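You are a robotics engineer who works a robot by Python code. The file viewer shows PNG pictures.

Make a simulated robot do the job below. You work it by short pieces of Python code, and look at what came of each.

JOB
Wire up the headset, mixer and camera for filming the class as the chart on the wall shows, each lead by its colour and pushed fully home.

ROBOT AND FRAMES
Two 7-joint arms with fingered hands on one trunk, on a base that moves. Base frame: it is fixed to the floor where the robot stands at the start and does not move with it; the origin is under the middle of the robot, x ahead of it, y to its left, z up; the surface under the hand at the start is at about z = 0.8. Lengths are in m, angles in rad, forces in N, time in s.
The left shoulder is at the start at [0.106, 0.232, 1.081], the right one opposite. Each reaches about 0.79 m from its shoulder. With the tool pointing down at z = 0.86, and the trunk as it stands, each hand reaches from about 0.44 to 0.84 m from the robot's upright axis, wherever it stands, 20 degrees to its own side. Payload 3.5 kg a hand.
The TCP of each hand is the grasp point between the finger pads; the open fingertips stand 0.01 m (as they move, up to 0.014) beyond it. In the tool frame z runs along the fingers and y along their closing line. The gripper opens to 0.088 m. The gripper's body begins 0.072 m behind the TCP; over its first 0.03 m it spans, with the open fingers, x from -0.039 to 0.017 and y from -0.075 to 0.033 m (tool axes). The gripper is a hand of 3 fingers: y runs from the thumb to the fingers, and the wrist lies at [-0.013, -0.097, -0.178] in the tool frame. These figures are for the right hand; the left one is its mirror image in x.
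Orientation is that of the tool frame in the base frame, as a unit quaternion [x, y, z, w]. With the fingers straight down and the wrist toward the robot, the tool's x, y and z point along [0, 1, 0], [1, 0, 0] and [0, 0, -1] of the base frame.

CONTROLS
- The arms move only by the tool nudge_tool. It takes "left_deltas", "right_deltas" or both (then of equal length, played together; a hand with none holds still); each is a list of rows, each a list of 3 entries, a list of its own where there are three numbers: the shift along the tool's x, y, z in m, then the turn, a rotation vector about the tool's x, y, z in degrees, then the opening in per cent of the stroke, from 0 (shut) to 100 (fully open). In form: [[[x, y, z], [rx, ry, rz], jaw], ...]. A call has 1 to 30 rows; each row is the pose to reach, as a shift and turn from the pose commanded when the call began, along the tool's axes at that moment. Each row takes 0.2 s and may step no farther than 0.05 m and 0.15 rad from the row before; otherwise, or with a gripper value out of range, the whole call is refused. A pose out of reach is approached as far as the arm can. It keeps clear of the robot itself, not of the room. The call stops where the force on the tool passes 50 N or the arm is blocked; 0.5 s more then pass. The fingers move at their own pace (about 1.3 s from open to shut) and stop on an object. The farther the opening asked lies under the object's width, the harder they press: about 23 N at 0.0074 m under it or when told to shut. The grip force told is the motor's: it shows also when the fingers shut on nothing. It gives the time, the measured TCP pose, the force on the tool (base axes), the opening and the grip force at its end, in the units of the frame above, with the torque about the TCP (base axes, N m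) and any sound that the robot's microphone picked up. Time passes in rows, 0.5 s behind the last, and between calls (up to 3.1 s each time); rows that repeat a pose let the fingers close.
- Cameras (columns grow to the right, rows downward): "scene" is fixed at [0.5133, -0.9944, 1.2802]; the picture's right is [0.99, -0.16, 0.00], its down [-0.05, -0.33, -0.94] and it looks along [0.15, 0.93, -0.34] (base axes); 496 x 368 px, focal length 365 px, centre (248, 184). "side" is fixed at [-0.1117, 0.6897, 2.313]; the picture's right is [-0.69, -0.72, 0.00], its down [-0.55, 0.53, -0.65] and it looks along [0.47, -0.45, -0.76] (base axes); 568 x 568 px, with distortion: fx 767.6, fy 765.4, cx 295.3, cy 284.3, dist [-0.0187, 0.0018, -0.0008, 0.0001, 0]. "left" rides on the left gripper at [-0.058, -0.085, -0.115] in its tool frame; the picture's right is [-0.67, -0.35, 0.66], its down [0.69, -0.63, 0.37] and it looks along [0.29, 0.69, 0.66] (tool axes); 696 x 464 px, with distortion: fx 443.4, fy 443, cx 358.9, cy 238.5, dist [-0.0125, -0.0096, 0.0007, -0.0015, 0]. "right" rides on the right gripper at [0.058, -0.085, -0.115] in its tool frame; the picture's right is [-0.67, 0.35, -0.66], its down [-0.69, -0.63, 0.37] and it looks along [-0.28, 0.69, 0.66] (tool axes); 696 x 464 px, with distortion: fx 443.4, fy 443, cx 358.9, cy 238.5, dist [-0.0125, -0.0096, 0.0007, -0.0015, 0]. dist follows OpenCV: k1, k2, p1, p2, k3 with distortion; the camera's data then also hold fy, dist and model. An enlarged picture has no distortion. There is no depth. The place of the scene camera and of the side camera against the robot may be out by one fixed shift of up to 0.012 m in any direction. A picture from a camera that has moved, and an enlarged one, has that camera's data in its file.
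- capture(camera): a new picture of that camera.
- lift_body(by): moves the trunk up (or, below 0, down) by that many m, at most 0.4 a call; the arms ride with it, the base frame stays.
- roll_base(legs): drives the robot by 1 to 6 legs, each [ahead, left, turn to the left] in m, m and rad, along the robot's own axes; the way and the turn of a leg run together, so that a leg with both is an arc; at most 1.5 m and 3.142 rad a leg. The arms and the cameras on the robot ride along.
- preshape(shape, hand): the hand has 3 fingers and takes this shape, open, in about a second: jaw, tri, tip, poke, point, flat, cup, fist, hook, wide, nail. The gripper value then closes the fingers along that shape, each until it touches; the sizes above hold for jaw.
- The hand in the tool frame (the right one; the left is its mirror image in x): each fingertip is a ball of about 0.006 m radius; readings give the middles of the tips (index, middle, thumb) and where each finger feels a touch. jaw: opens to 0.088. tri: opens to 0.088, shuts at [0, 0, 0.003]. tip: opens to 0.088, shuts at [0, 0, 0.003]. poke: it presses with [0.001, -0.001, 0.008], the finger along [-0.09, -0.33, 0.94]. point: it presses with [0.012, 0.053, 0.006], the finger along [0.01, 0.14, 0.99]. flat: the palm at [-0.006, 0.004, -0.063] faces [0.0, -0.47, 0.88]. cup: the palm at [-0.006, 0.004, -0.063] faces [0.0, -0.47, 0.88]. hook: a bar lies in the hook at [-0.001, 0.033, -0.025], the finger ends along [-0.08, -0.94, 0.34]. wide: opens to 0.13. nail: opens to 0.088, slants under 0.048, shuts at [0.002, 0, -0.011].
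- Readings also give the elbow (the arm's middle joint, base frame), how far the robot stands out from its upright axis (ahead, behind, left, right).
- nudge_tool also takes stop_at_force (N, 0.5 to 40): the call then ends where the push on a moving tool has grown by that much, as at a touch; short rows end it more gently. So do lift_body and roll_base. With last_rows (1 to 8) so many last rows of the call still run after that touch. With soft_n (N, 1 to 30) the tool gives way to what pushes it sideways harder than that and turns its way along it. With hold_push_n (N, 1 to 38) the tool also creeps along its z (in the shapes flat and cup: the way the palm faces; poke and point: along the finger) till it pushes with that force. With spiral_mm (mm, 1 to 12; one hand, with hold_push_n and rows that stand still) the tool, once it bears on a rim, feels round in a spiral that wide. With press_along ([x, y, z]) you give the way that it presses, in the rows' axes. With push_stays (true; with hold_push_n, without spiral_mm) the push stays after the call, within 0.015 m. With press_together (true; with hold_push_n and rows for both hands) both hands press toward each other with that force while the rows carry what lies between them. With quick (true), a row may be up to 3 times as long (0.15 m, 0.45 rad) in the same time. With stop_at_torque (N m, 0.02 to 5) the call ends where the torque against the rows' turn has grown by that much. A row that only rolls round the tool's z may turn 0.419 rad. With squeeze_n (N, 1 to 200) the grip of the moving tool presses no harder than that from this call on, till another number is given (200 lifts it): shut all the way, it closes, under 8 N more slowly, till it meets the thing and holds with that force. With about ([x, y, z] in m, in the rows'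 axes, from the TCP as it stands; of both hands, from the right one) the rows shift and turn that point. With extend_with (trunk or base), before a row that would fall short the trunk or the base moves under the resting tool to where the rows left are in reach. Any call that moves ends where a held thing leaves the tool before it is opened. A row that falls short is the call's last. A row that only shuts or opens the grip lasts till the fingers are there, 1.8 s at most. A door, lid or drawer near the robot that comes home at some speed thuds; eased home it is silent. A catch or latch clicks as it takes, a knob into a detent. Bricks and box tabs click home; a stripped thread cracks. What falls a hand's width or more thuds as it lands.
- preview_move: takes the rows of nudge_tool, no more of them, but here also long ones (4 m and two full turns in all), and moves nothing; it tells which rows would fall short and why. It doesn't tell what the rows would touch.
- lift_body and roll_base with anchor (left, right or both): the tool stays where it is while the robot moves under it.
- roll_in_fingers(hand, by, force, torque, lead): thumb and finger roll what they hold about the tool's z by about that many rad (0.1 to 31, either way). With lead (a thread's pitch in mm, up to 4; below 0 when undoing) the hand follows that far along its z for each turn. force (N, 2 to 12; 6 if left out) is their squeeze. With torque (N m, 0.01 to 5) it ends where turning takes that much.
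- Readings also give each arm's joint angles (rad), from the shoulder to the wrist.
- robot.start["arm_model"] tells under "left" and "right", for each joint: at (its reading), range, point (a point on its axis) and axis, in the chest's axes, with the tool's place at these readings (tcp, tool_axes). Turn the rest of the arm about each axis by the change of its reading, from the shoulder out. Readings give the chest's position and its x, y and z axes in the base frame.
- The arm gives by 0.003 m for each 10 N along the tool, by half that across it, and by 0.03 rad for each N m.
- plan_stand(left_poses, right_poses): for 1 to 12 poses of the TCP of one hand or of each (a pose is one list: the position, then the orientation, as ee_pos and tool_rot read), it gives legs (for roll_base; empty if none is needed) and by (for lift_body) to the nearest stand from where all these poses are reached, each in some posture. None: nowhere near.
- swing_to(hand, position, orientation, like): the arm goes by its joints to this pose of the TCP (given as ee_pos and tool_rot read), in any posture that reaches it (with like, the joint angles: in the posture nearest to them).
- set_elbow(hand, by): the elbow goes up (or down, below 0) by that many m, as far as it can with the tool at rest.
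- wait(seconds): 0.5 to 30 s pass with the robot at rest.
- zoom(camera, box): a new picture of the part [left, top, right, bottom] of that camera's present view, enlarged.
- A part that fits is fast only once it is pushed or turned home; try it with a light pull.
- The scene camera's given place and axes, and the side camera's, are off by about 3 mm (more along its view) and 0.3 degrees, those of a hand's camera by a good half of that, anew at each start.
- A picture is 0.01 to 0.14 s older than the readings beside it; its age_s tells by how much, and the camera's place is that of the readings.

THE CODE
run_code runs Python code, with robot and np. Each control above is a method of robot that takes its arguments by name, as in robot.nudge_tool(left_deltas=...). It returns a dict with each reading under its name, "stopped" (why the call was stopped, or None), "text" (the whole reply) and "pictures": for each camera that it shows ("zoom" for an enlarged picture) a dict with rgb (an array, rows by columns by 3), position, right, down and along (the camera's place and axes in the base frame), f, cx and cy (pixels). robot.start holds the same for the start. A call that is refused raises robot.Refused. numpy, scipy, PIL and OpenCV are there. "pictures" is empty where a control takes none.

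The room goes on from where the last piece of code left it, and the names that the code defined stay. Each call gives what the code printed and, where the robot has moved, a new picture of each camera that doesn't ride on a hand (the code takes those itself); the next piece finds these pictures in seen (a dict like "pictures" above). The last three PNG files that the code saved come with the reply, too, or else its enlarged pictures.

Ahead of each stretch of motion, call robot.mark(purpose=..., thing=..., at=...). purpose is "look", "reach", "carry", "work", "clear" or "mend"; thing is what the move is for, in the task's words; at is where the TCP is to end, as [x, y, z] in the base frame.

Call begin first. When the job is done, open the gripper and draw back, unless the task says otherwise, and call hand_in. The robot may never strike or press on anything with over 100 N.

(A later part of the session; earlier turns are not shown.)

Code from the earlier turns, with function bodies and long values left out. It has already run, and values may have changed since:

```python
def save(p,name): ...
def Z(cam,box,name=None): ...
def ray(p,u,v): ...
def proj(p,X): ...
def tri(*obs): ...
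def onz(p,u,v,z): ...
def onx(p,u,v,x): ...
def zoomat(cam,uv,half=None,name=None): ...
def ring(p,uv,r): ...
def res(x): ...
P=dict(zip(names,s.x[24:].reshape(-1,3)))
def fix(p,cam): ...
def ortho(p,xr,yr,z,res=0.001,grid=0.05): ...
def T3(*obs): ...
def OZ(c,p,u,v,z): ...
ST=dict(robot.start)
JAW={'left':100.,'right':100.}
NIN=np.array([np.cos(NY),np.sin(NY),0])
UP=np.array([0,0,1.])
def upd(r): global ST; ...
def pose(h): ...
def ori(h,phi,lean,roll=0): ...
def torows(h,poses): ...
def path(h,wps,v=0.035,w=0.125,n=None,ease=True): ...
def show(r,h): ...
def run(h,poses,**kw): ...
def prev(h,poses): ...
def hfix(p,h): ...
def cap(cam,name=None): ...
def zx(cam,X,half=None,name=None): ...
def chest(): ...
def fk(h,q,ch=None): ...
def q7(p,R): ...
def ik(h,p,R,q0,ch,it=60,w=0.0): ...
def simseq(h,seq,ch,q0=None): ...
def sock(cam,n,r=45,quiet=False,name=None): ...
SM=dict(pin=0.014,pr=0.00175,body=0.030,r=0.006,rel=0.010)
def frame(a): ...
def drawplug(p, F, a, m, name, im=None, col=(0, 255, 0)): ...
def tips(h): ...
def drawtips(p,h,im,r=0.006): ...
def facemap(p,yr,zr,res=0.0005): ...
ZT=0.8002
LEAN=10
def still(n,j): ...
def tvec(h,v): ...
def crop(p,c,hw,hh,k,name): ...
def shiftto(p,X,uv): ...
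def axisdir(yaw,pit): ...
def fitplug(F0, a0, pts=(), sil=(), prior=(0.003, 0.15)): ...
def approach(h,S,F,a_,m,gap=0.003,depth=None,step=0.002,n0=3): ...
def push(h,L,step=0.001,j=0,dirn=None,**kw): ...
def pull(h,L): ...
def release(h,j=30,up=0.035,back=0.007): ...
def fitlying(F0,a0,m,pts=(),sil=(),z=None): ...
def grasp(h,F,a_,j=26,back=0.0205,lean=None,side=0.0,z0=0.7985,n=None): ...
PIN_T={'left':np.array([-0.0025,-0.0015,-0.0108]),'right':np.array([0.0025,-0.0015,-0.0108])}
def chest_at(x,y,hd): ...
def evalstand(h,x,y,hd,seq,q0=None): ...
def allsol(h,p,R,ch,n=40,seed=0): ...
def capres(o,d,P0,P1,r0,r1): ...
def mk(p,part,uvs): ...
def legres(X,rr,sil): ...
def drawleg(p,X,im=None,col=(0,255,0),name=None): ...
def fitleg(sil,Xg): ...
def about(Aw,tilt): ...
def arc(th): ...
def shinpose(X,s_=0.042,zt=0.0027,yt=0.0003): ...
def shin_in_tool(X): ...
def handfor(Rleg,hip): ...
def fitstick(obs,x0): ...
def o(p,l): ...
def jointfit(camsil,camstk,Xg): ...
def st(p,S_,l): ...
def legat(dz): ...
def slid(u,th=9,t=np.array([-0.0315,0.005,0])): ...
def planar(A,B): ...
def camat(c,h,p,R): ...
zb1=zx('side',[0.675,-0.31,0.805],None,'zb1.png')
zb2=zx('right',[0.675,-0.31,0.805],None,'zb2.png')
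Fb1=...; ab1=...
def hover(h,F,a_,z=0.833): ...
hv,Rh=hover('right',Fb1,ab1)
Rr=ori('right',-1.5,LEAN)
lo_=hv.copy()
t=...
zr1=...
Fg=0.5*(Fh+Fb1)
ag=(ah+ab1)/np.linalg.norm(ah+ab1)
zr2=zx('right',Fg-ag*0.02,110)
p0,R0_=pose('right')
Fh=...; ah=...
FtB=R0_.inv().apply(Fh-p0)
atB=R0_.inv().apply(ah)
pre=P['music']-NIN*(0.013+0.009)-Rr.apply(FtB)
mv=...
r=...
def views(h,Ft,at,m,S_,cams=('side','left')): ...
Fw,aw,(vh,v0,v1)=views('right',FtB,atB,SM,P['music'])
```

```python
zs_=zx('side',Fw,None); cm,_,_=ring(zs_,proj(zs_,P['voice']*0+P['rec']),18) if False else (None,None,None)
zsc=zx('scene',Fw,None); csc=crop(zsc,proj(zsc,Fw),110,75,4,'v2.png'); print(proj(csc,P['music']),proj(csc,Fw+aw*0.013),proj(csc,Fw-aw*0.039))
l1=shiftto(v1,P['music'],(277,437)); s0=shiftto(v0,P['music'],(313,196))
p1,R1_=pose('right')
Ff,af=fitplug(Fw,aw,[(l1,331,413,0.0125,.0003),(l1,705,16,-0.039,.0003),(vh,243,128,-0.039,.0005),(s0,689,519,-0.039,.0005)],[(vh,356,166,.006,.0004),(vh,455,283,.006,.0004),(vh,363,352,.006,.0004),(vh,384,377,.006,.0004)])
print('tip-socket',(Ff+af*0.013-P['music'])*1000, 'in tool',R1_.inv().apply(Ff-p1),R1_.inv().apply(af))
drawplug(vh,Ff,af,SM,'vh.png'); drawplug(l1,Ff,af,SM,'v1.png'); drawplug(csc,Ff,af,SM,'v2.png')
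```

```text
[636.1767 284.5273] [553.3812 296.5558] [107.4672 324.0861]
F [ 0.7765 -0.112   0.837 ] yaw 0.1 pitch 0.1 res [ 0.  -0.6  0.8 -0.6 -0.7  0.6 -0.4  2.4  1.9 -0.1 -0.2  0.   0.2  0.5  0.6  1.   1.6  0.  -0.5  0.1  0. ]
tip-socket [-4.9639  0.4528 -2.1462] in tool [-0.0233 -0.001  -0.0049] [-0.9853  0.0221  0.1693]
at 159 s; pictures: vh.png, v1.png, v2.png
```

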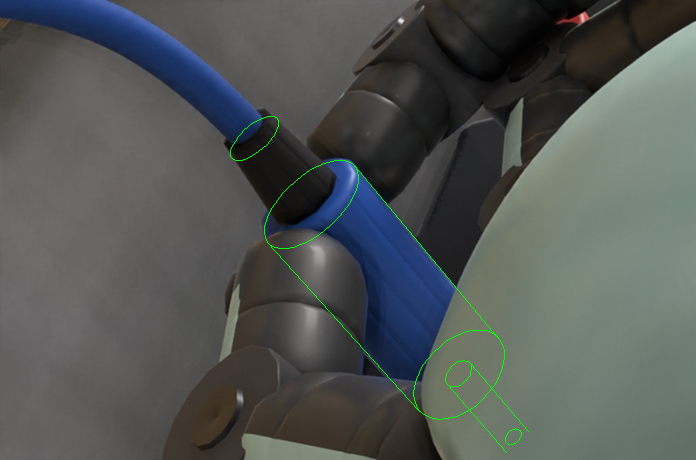

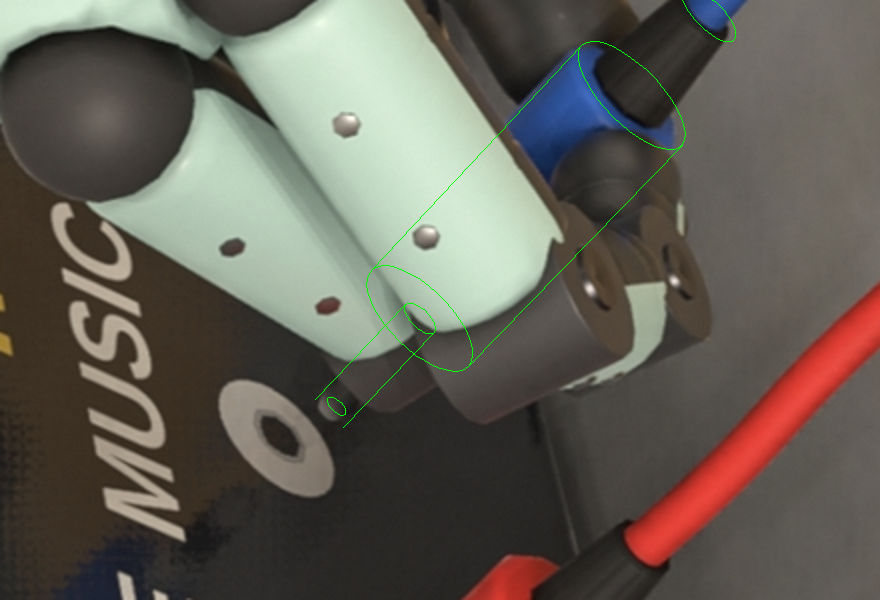

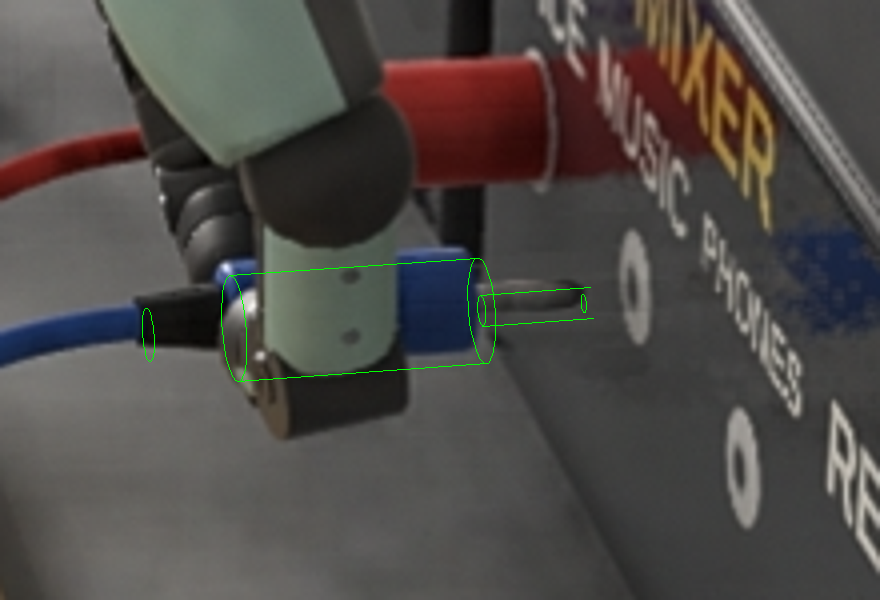

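```python
print(pose('right'))
print(Ff,af,P['music'],NIN,SM)
```

```text
(array([ 0.7544, -0.1105,  0.8282]), Rotation.from_matrix(array([[-0.985 ,  0.0196,  0.1714],
                            [ 0.0203,  0.9998,  0.0023],
                            [-0.1714,  0.0057, -0.9852]])))
[ 0.7765 -0.112   0.837 ] [1.     0.0025 0.0022] [ 0.7945 -0.1124  0.8392] [ 0.9997 -0.0255  0.    ] {'pin': 0.013, 'pr': 0.00175, 'body': 0.029, 'r': 0.006, 'rel': 0.01}
at 159 s; pictures: none, as the robot has not moved
```

```python
print([k for k in ('l1','s0','vh','csc') if k in globals()])
print(proj(l1,P['music']),proj(s0,P['music']),proj(csc,P['music']))
cs2=shiftto(csc,P['music'],(635,287))
pts=[(l1,331,413,0.013,0.0004),(l1,705,16,-0.039,0.001),(s0,689,519,-0.039,0.001),(vh,243,128,-0.039,0.0005),(cs2,586,294,0.013,0.0005),(cs2,476,299,0.0,0.0007),(cs2,137,321,-0.039,0.0007)]
sil=[(vh,356,166,0.006,0.0004),(vh,455,283,0.006,0.0004),(vh,363,352,0.006,0.0004),(vh,384,377,0.006,0.0004)]
Ff2,af2=fitplug(Ff,af,pts,sil)
print((Ff2+af2*0.013-P['music'])*1000)
drawplug(l1,Ff2,af2,SM,'a.png'); drawplug(cs2,Ff2,af2,SM,'b.png'); drawplug(vh,Ff2,af2,SM,'c.png')
```

```text
['l1', 's0', 'vh', 'csc']
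[277. 437.] [313. 196.] [636.1767 284.5273]
F [ 0.7758 -0.1119  0.8375] yaw 0.4 pitch 0.5 res [ 0.8 -0.   0.8  0.  -0.5  0.8  0.1 -0.6  0.4 -0.4  1.6  1.1  1.5 -0.5 -0.1  1.7 -0.5 -0.1  2.6 -0.3  0.7 -0.2 -0.3  1.3  1.8 -0.2 -0.   0.1  0.
  0. ]
[-5.6903  0.611  -1.5651]
at 159 s; pictures: a.png, b.png, c.png
```

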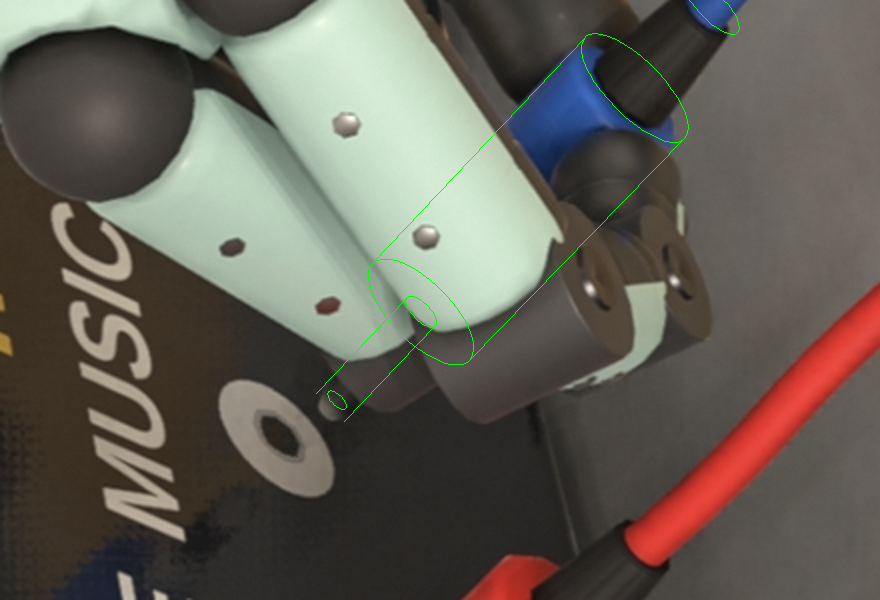

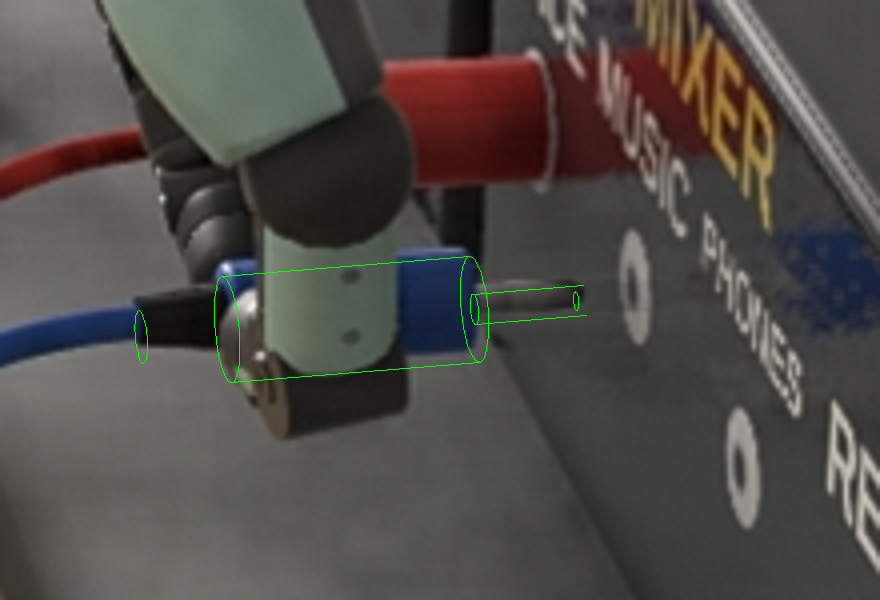

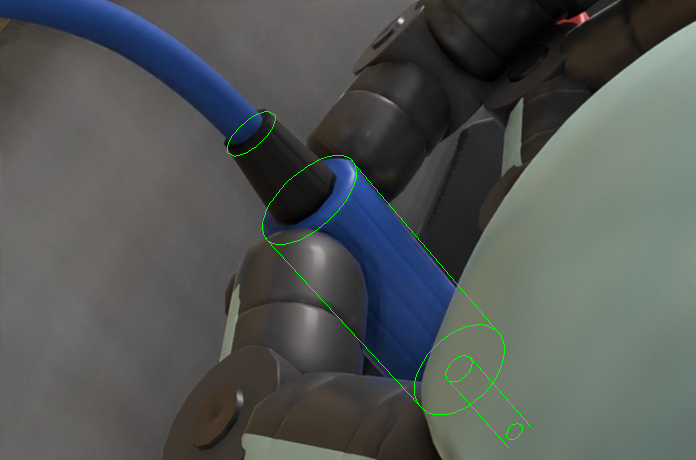

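```python
pts=[(l1,329,410,0.013,0.0003),(l1,705,16,-0.039,0.001),(s0,689,519,-0.039,0.002),(vh,243,128,-0.039,0.001),(cs2,586,294,0.013,0.0003),(cs2,476,299,0.0,0.0004),(cs2,137,321,-0.039,0.0006)]
sil=[(vh,356,166,0.006,0.001),(vh,455,283,0.006,0.001),(vh,363,352,0.006,0.001),(vh,384,377,0.006,0.001)]
Ff2,af2=fitplug(Ff,af,pts,sil)
print((Ff2+af2*0.013-P['music'])*1000)
pp,home=approach('right',P['music'],Ff2,af2,SM)
for q in pp: print(q[0].round(4))
print(home)
```

```text
F [ 0.7758 -0.1115  0.8381] yaw 0.5 pitch 0.1 res [ 0.6  0.6 -0.2  0.5 -0.2  0.6  0.1 -0.1  0.1 -1.   1.2  0.4  0.4 -0.4 -0.4  1.2 -0.5 -0.3  1.5  0.   0.8 -0.9 -0.9  1.3  1.4 -0.2  0.1  0.4  0.
  0. ]
[-5.6383  1.0517 -1.0576]
[ 0.7553 -0.1104  0.8287]
[ 0.7562 -0.1103  0.8293]
[ 0.7571 -0.1103  0.8293]
[ 0.7591 -0.1103  0.8293]
[ 0.7611 -0.1104  0.8293]
[ 0.7631 -0.1104  0.8293]
[ 0.7651 -0.1105  0.8293]
[ 0.7671 -0.1105  0.8293]
[ 0.7691 -0.1106  0.8293]
[ 0.7711 -0.1106  0.8293]
[ 0.7731 -0.1107  0.8293]
[ 0.7731 -0.1107  0.8293]
at 159 s; pictures: none, as the robot has not moved
```

```python
Ff,af=Ff2,af2
p,R=pose('right'); FtB=R.inv().apply(Ff-p); atB=R.inv().apply(af)
robot.mark(purpose='work',thing='blue plug into mixer MUSIC',at=[float(x) for x in home])
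r=run('right',pp[:-1],stop_at_force=4)
print('left to go',(home-pose('right')[0])@NIN)
Fw,aw,out=views('right',FtB,atB,SM,P['music'],cams=('scene','left'))
```

```text
right t 161.7 stop stopped in row 10 (right hand): the force on the tool changed by as much as was asked; the commanded pose now lies on the row's line, as far along as the tool got pos [0.7655, -0.1095, 0.8301] F [-0.5, -0.2, 0.1] T [0.04, 0.02, 0.03] gap 0.0064 grip 14.8
   {'right_touch': [[0.0013, 0.0028, -0.01], None, [0.0026, -0.0078, -0.0126]], "right joints allow a turn about the tool's z of": [2.443, -0.175], 'stopped in row 10 (right hand)': "the force on the tool changed by as much as was asked; the commanded pose now lies on the row's line, as far along as the tool got"}
left to go 0.007590605877858757
scene socket [483. 309.] tip [527. 297.] front [417. 303.] end [ 85. 321.]
left socket [415. 328.] tip [375. 370.] front [462. 281.] end [741.  -5.]
at 162 s; pictures: scene, side, vh.png, v0.png, v1.png
```

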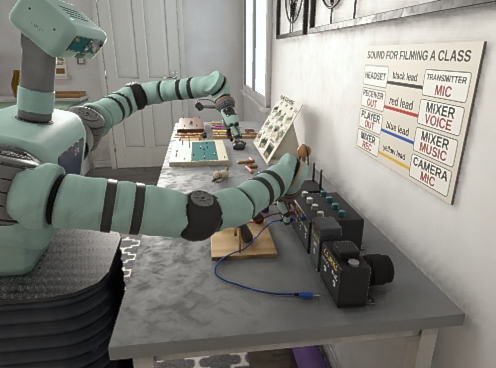

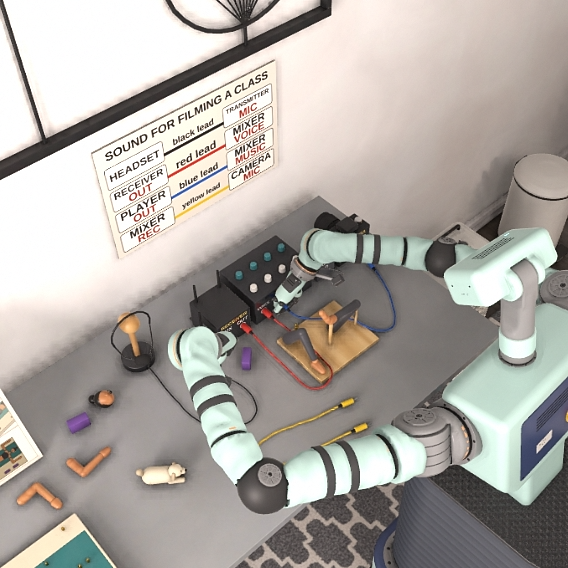

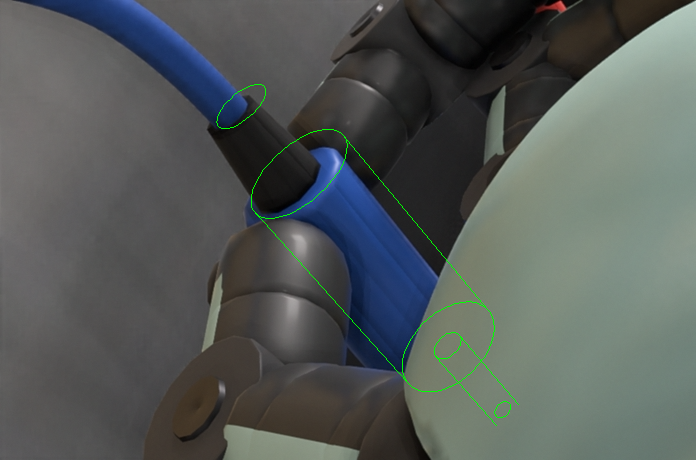

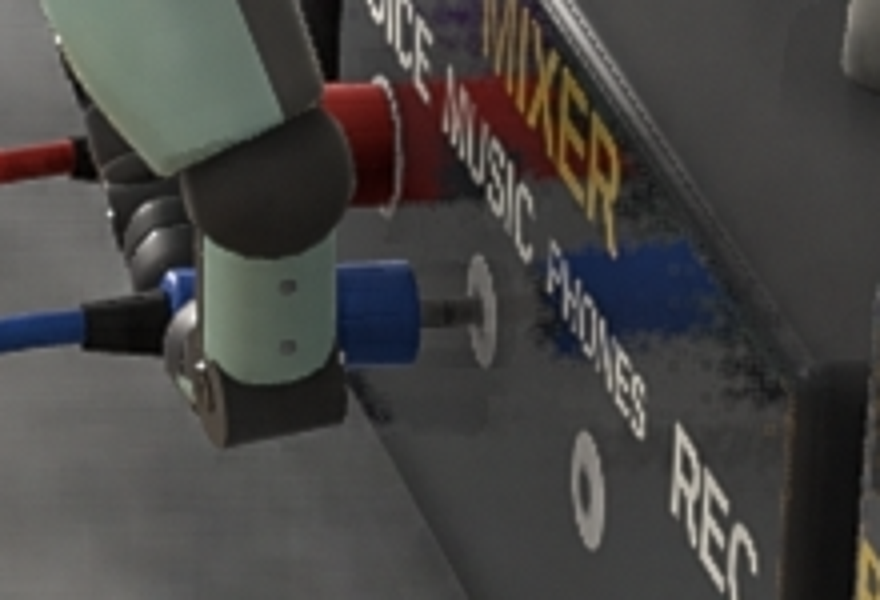

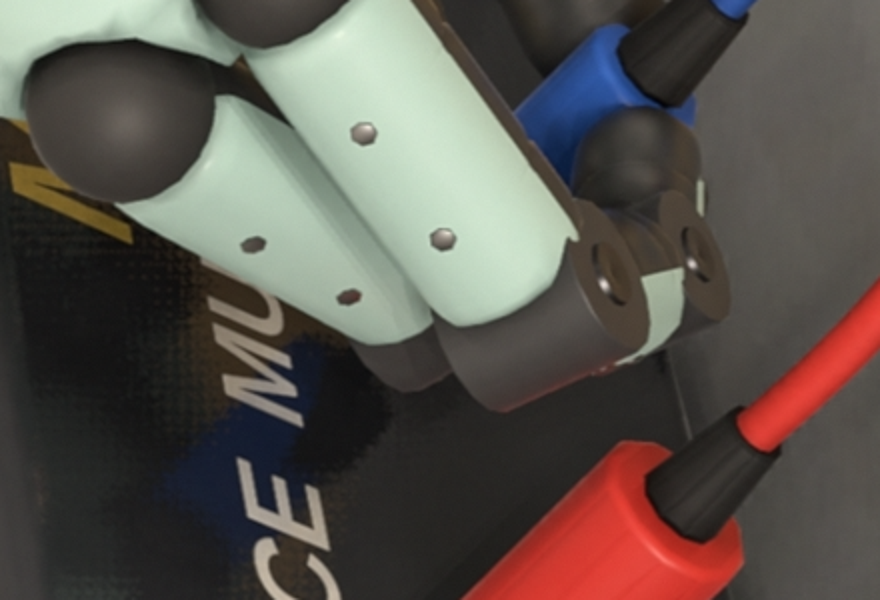

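```python
r=push('right',0.012,stop_at_force=13)
print(r['text'][-600:])
print('left to go',(home-pose('right')[0])@NIN)
Fw,aw,out=views('right',FtB,atB,SM,P['music'],cams=('scene','left'))
```

```text
right t 164.4 stop stopped in row 11 (right hand): the force on the tool changed by as much as was asked; the commanded pose now lies on the row's line, as far along as the tool got pos [0.7737, -0.1088, 0.8286] F [-3.0, -0.2, -0.5] T [0.03, -0.05, 0.02] gap 0.0061 grip 19.6
   {'right_touch': [[0.0015, 0.0026, -0.0099], None, [0.0031, -0.0082, -0.0118]], "right joints allow a turn about the tool's z of": [2.269, -0.175], 'stopped in row 11 (right hand)': "the force on the tool changed by as much as was asked; the commanded pose now lies on the row's line, as far along as the tool got"}
ht_joint angles: [1.536, 0.264, -0.876, 0.798, 1.812, -1.267, -0.559]
right_elbow: [0.519, -0.3842, 0.9991]
right joints allow a turn about the tool's z of: [2.269, -0.175]
trunk travel left (down, up): [-0.151, 0.304]
robot x, y, heading: [0.122, -0.1856, 0.002]
stands out: [0.681, 0.252, 0.578, 0.301]
chest position: [0.1695, -0.1814, 1.0732]
chest axes: [[0.9696, 0.0011, -0.2445], [-0.0015, 1.0, -0.0015], [0.2445, 0.0018, 0.9696]]
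stopped in row 11 (right hand): the force on the tool changed by as much as was asked; the commanded pose now lies on the row's line, as far along as the tool got
left to go -0.0005888967093125156
scene socket [419. 309.] tip [530. 300.] front [419. 307.] end [ 86. 326.]
left socket [456. 259.] tip [376. 368.] front [462. 281.] end [737.   1.]
at 164 s; pictures: scene, side, vh.png, v0.png, v1.png
```

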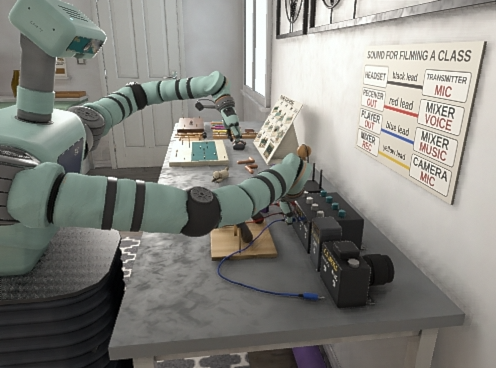

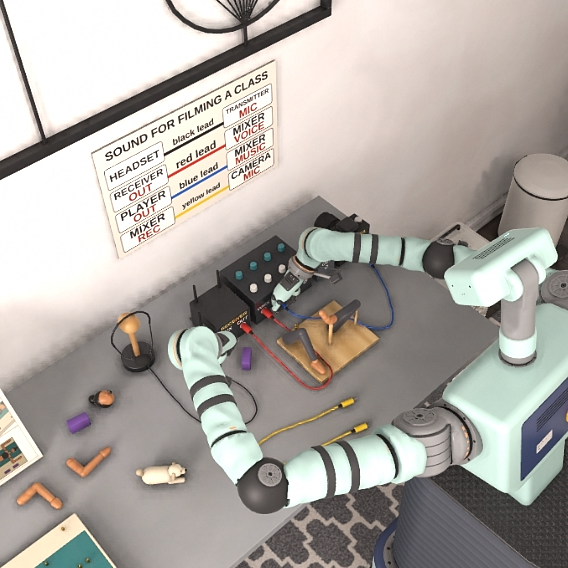

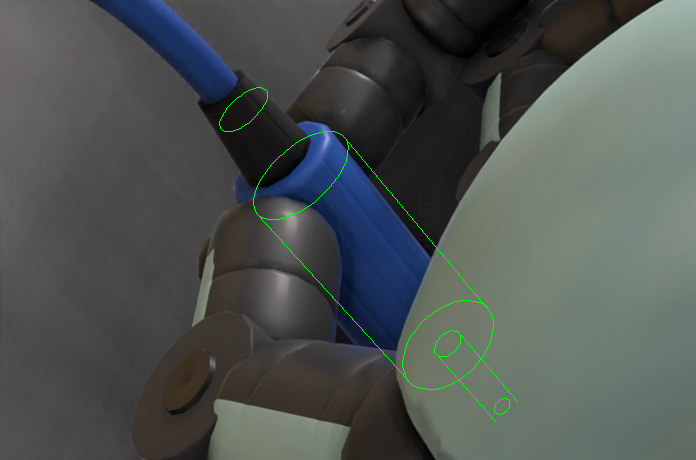

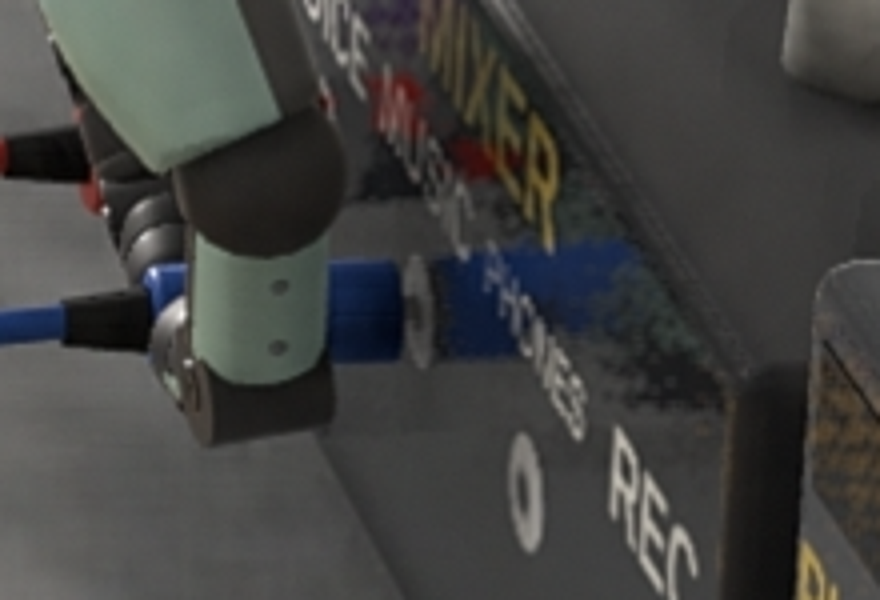

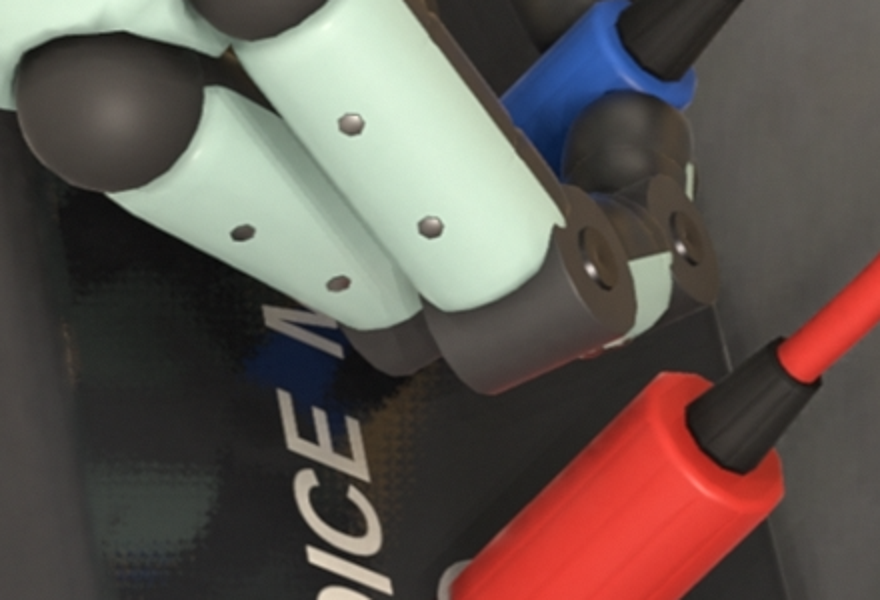

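```python
print([l for l in r['text'].split('\n') if 'sound' in l or 'snap' in l or 'click' in l])
r=push('right',0.009,stop_at_force=15)
print([l for l in r['text'].split('\n') if 'sound' in l or 'snap' in l or 'click' in l])
print('left to go',(home-pose('right')[0])@NIN)
Fw,aw,out=views('right',FtB,atB,SM,P['music'],cams=('scene','left'))
```

```text
[]
right t 166.6 stop None pos [0.7785, -0.1084, 0.8293] F [-17.6, -0.9, -1.3] T [0.05, -0.16, 0.03] gap 0.0064 grip 19.7
   {'right_touch': [[0.0012, 0.0028, -0.01], None, [0.0038, -0.0082, -0.0113]], "right joints allow a turn about the tool's z of": [2.269, -0.175], 'heard': 'snap'}
['heard: snap']
left to go -0.005377146799846944
scene socket [379. 317.] tip [527. 298.] front [419. 305.] end [ 91. 325.]
left socket [493. 223.] tip [376. 368.] front [461. 280.] end [736.  -1.]
at 167 s; pictures: scene, side, vh.png, v0.png, v1.png
```

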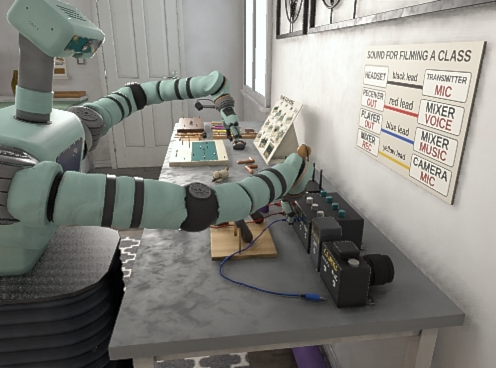

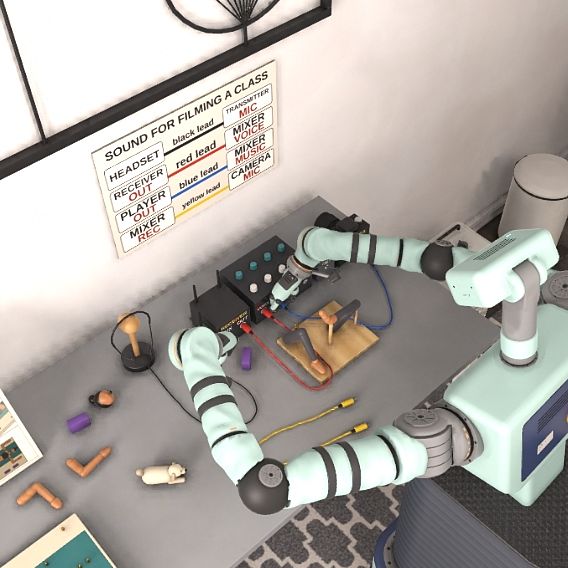

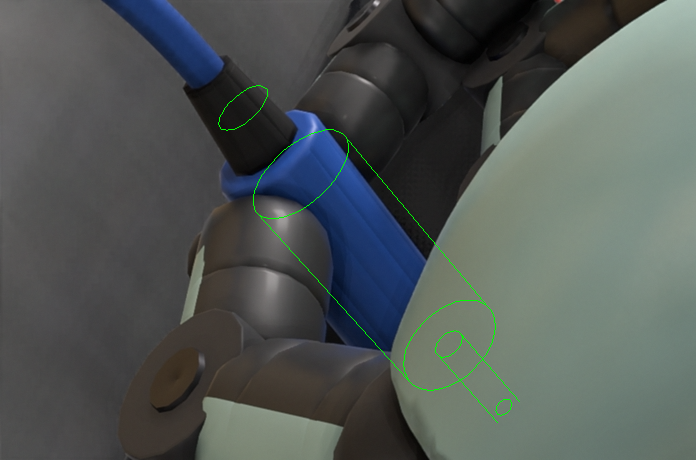

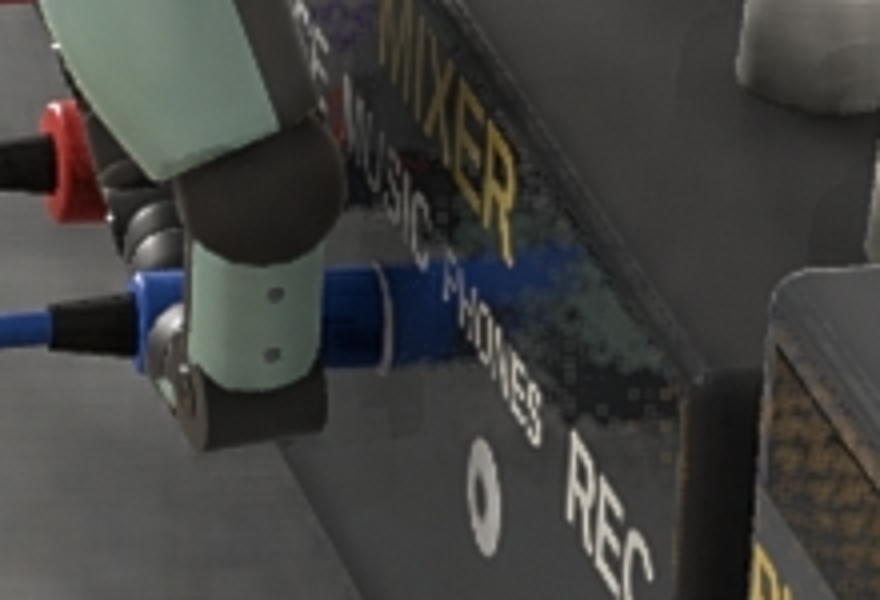

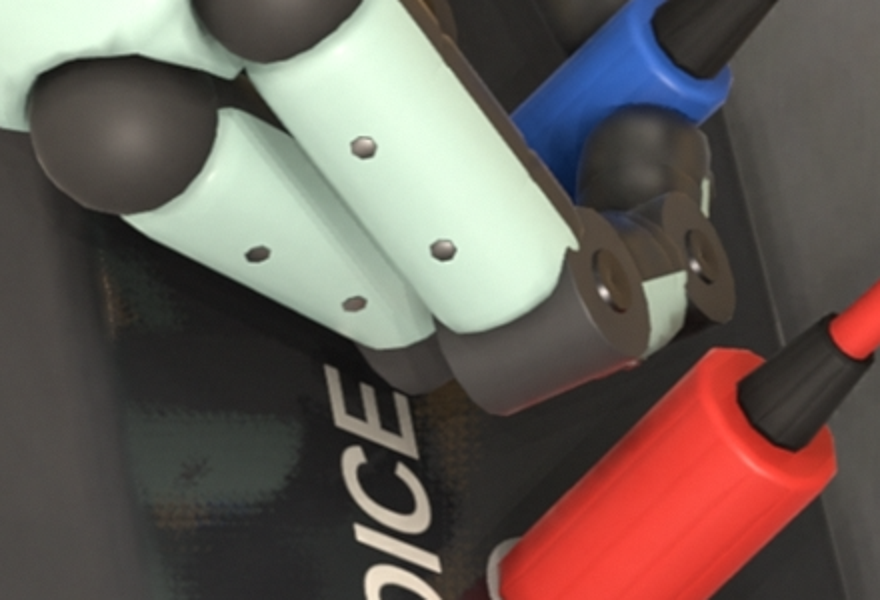

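```python
robot.mark(purpose='work',thing='light pull on blue plug in MUSIC',at=[float(x) for x in pose('right')[0]-NIN*0.005])
r=pull('right',0.0066)
z=zx('scene',P['music'],None); q=crop(z,proj(z,P['music']),110,75,4,'v0.png')
z=zx('scene',[0.71,-0.39,0.806],None,'v1.png')
z2=zx('side',[0.71,-0.39,0.806],None,'v2.png')
```

```text
right t 167.6 stop None pos [0.7776, -0.1085, 0.8295] F [-3.0, -0.7, 0.2] T [0.01, -0.05, 0.03] gap 0.0059 grip 19.8
   {'left_mean force': [0.06, -0.13, 0.36], 'right_mean force': [-2.56, -0.44, -0.41], 'right_touch': [[0.0023, 0.0043, -0.0094], None, [0.0049, -0.008, -0.0119]], "right joints allow a turn about the tool's z of": [2.269, -0.175]}
at 168 s; pictures: scene, side, v0.png, v1.png, v2.png
```

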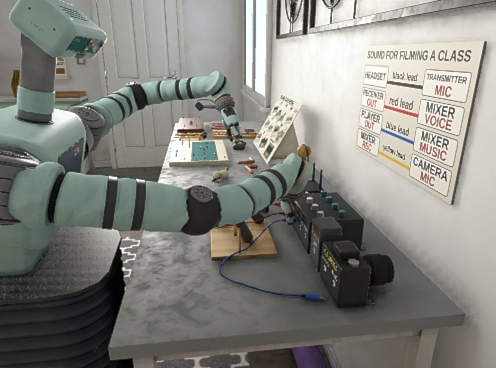

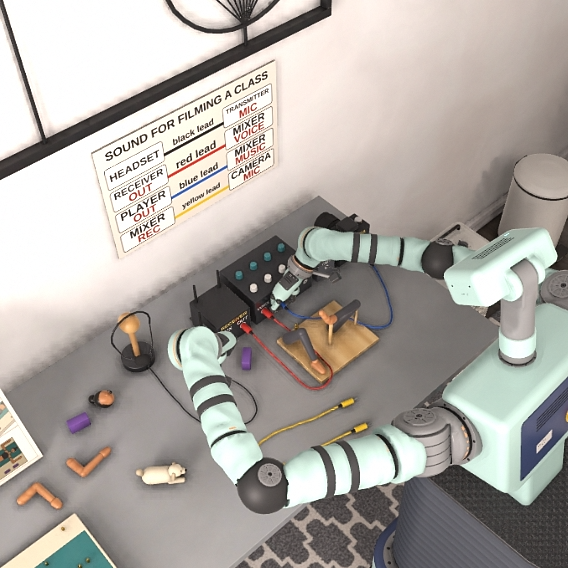

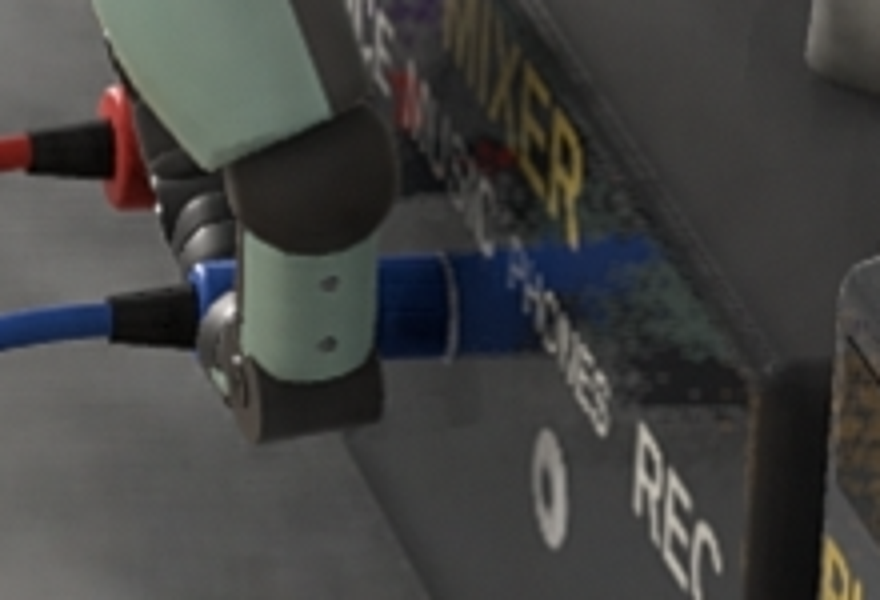

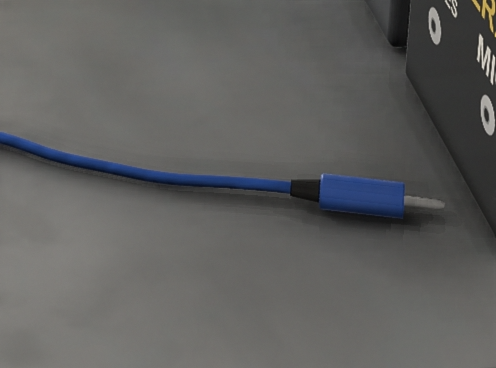

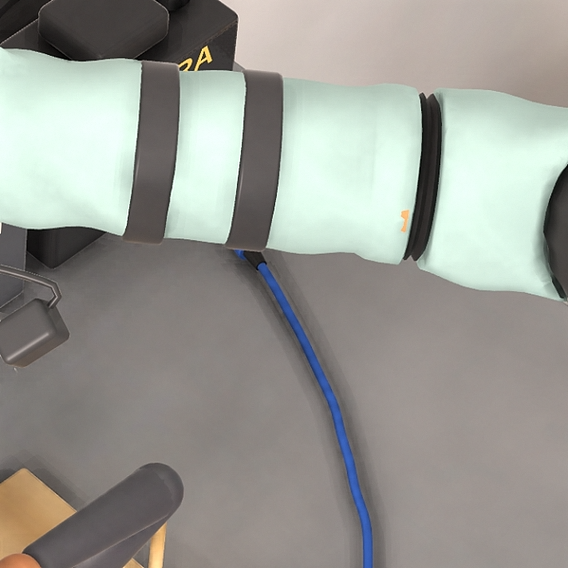

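```python
zs,zd=z,z2
r=pull('right',0.0024)
z=zx('scene',P['music'],None); q=crop(z,proj(z,P['music']),110,75,4,'v0.png')
F2,a2=fitlying([0.75,-0.39],[1,0,0],SM,pts=[(zs,444,204,0.013,0.0005),(zs,403,200,0,0.0005),(zs,321,192,-0.029,0.0005),(zs,291,187,-0.039,0.0005),(zd,262,265,-0.039,0.0005)])
for uv in [(444,204),(403,200),(321,192),(291,187)]: print(onz(zs,*uv,ZT+0.006))
print(onz(zd,262,265,ZT+0.006))
```

```text
right t 168.9 stop None pos [0.7761, -0.1113, 0.8283] F [3.4, -0.4, -1.5] T [0.01, 0.02, 0.01] gap 0.0056 grip 20.3
   {'left_mean force': [0.35, 0.24, 0.23], 'right_mean force': [2.66, -0.74, 0.04], 'right_touch': [[0.0016, 0.0045, -0.01], None, [0.0016, -0.0074, -0.0122]], "right joints allow a turn about the tool's z of": [2.269, -0.175]}
F [ 0.7612 -0.4066] yaw -20.7 res [ 0.5 -0.3 -0.1  0.   0.8  1.  -2.  -0.1 -1.1 -1.2 -0.1 -0.6  2.1  0.9  0.5]
[ 0.7736 -0.4108  0.8062]
[ 0.7605 -0.4066  0.8062]
[ 0.7342 -0.3981  0.8062]
[ 0.7248 -0.3938  0.8062]
[ 0.7241 -0.3914  0.8062]
at 169 s; pictures: scene, side, v0.png
```

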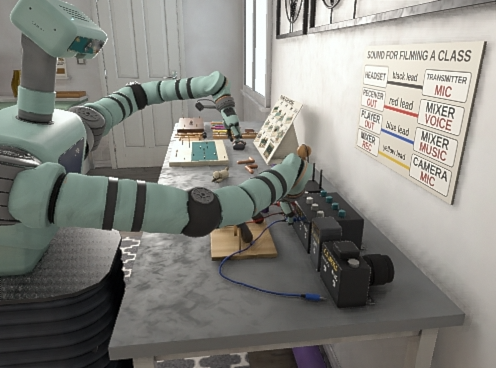

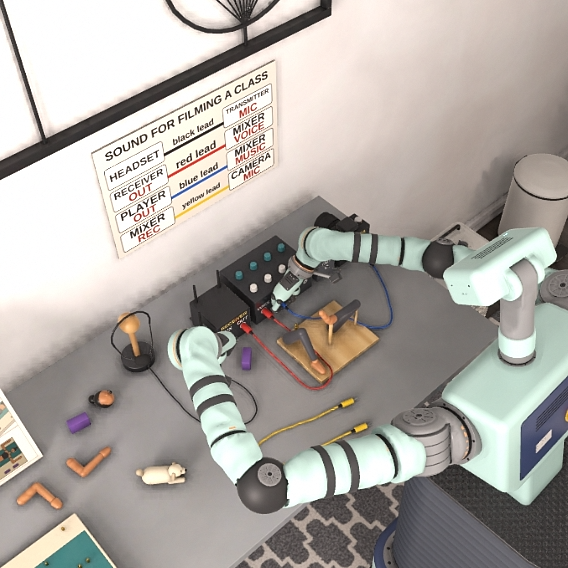

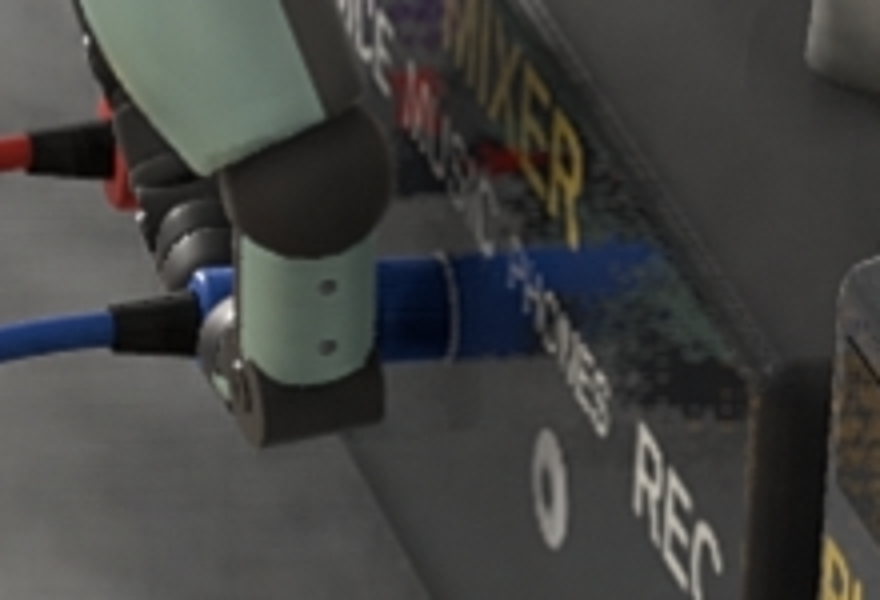

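```python
L2=16
def hover2(h,F,a_,lean,z=0.833,back=0.0205):
    R=ori(h,np.degrees(np.arctan2(a_[1],a_[0])),lean); t=F-a_*back-R.apply(PIN_T[h]); t[2]=z; return t,R
t,Rg=hover2('right',F2,a2,L2)
p,R=pose('right'); print(t)
pp=[(p,R,24)]
JAW['right']=24
pp+=path('right',[(p-NIN*0.004+UP*0.018,R,24),(p-NIN*0.014+UP*0.042,R,24),(np.array([0.745,-0.20,0.88]),ori('right',-7,13),26),(np.array([0.738,-0.37,0.872]),Rg,26),(t,Rg,26)],v=0.03)
JAW['right']=0
print(len(pp)); print(prev('right',pp))
tg=t.copy(); tg[2]=0.7985
print(prev('right',pp+[(tg,Rg,26)]))
for q in pp: print(q[0].round(3),round(q[2]))
```

```text
[ 0.7476 -0.3999  0.833 ]
14
every row is in reach
right fingertips at the last pose, as now bent (base frame): [[0.741, -0.39, 0.843], [0.737, -0.397, 0.883], [0.735, -0.407, 0.844]]
{'stopped': None, 'text': 'every row is in reach\nright fingertips at the last pose, as now bent (base frame): [[0.741, -0.39, 0.843], [0.737, -0.397, 0.883], [0.735, -0.407, 0.844]]', 'every row is in reach': '', 'right fingertips at the last pose, as now bent (base frame)': [[0.741, -0.39, 0.843], [0.737, -0.397, 0.883], [0.735, -0.407, 0.844]], 'pictures': {}}
every row is in reach
right fingertips at the last pose, as now bent (base frame): [[0.741, -0.39, 0.809], [0.737, -0.397, 0.849], [0.735, -0.407, 0.81]]
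{'stopped': None, 'text': 'every row is in reach\nright fingertips at the last pose, as now bent (base frame): [[0.741, -0.39, 0.809], [0.737, -0.397, 0.849], [0.735, -0.407, 0.81]]', 'every row is in reach': '', 'right fingertips at the last pose, as now bent (base frame)': [[0.741, -0.39, 0.809], [0.737, -0.397, 0.849], [0.735, -0.407, 0.81]], 'pictures': {}}
[ 0.776 -0.111  0.828] 24
[ 0.773 -0.111  0.843] 24
[ 0.762 -0.111  0.871] 24
[ 0.754 -0.129  0.876] 25
[ 0.748 -0.165  0.879] 25
[ 0.745 -0.201  0.88 ] 26
[ 0.743 -0.233  0.88 ] 26
[ 0.741 -0.266  0.879] 26
[ 0.74  -0.299  0.878] 26
[ 0.739 -0.33   0.876] 26
[ 0.738 -0.357  0.874] 26
[ 0.739 -0.379  0.867] 26
[ 0.744 -0.394  0.845] 26
[ 0.748 -0.4    0.833] 26
at 169 s; pictures: scene, side
```

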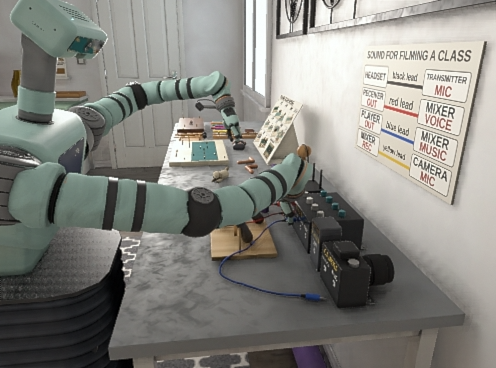

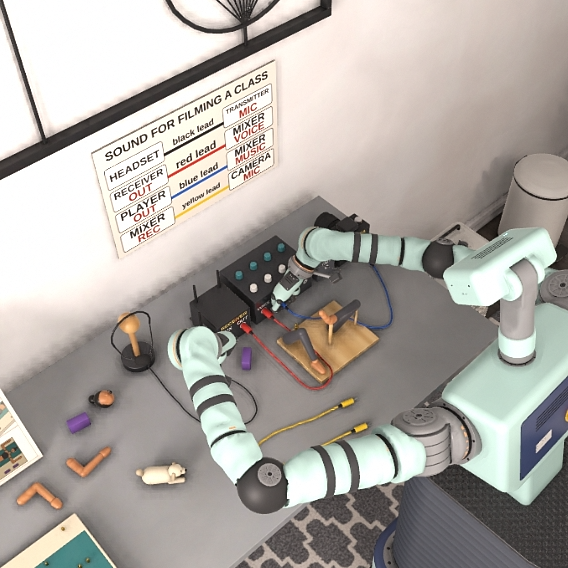

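```python
p,R=pose('right')
robot.mark(purpose='clear',thing='blue plug in mixer MUSIC',at=[float(x) for x in p-NIN*0.010+UP*0.036])
r=run('right',[(p,R,23),(p-NIN*0.001+UP*0.008,R,23),(p-NIN*0.005+UP*0.022,R,23),(p-NIN*0.010+UP*0.036,R,24)])
robot.mark(purpose='reach',thing='second blue plug',at=[float(x) for x in t])
pp=path('right',[(np.array([0.746,-0.19,0.88]),ori('right',-7,13),26),(np.array([0.738,-0.37,0.872]),Rg,26),(t,Rg,26)],v=0.033)
r=run('right',pp)
print(r['right_elbow'])
zh=zx('right',F2-a2*0.015,130); drawplug(zh,F2,a2,SM,'vh.png')
zs=zx('scene',F2-a2*0.015,None); q=crop(zs,proj(zs,F2-a2*0.012),110,75,4,'v0.png'); drawplug(q,F2,a2,SM,'v0.png')
zl=zx('left',P['music'],None,'v1.png')
```

```text
right t 170.9 stop None pos [0.7648, -0.1105, 0.8657] F [0.7, 0.2, 0.1] T [0.02, 0.01, -0.01] gap 0.0208 grip 0.0
   {"right joints allow a turn about the tool's z of": [2.443, -0.349]}
right t 174.2 stop None pos [0.7454, -0.3984, 0.8335] F [0.3, -0.2, -0.2] T [-0.02, -0.01, 0.04] gap 0.0222 grip 0.1
   {"right joints allow a turn about the tool's z of": [3.316, -3.665]}
[0.4313, -0.6303, 0.9843]
at 174 s; pictures: scene, side, vh.png, v0.png, v1.png
```

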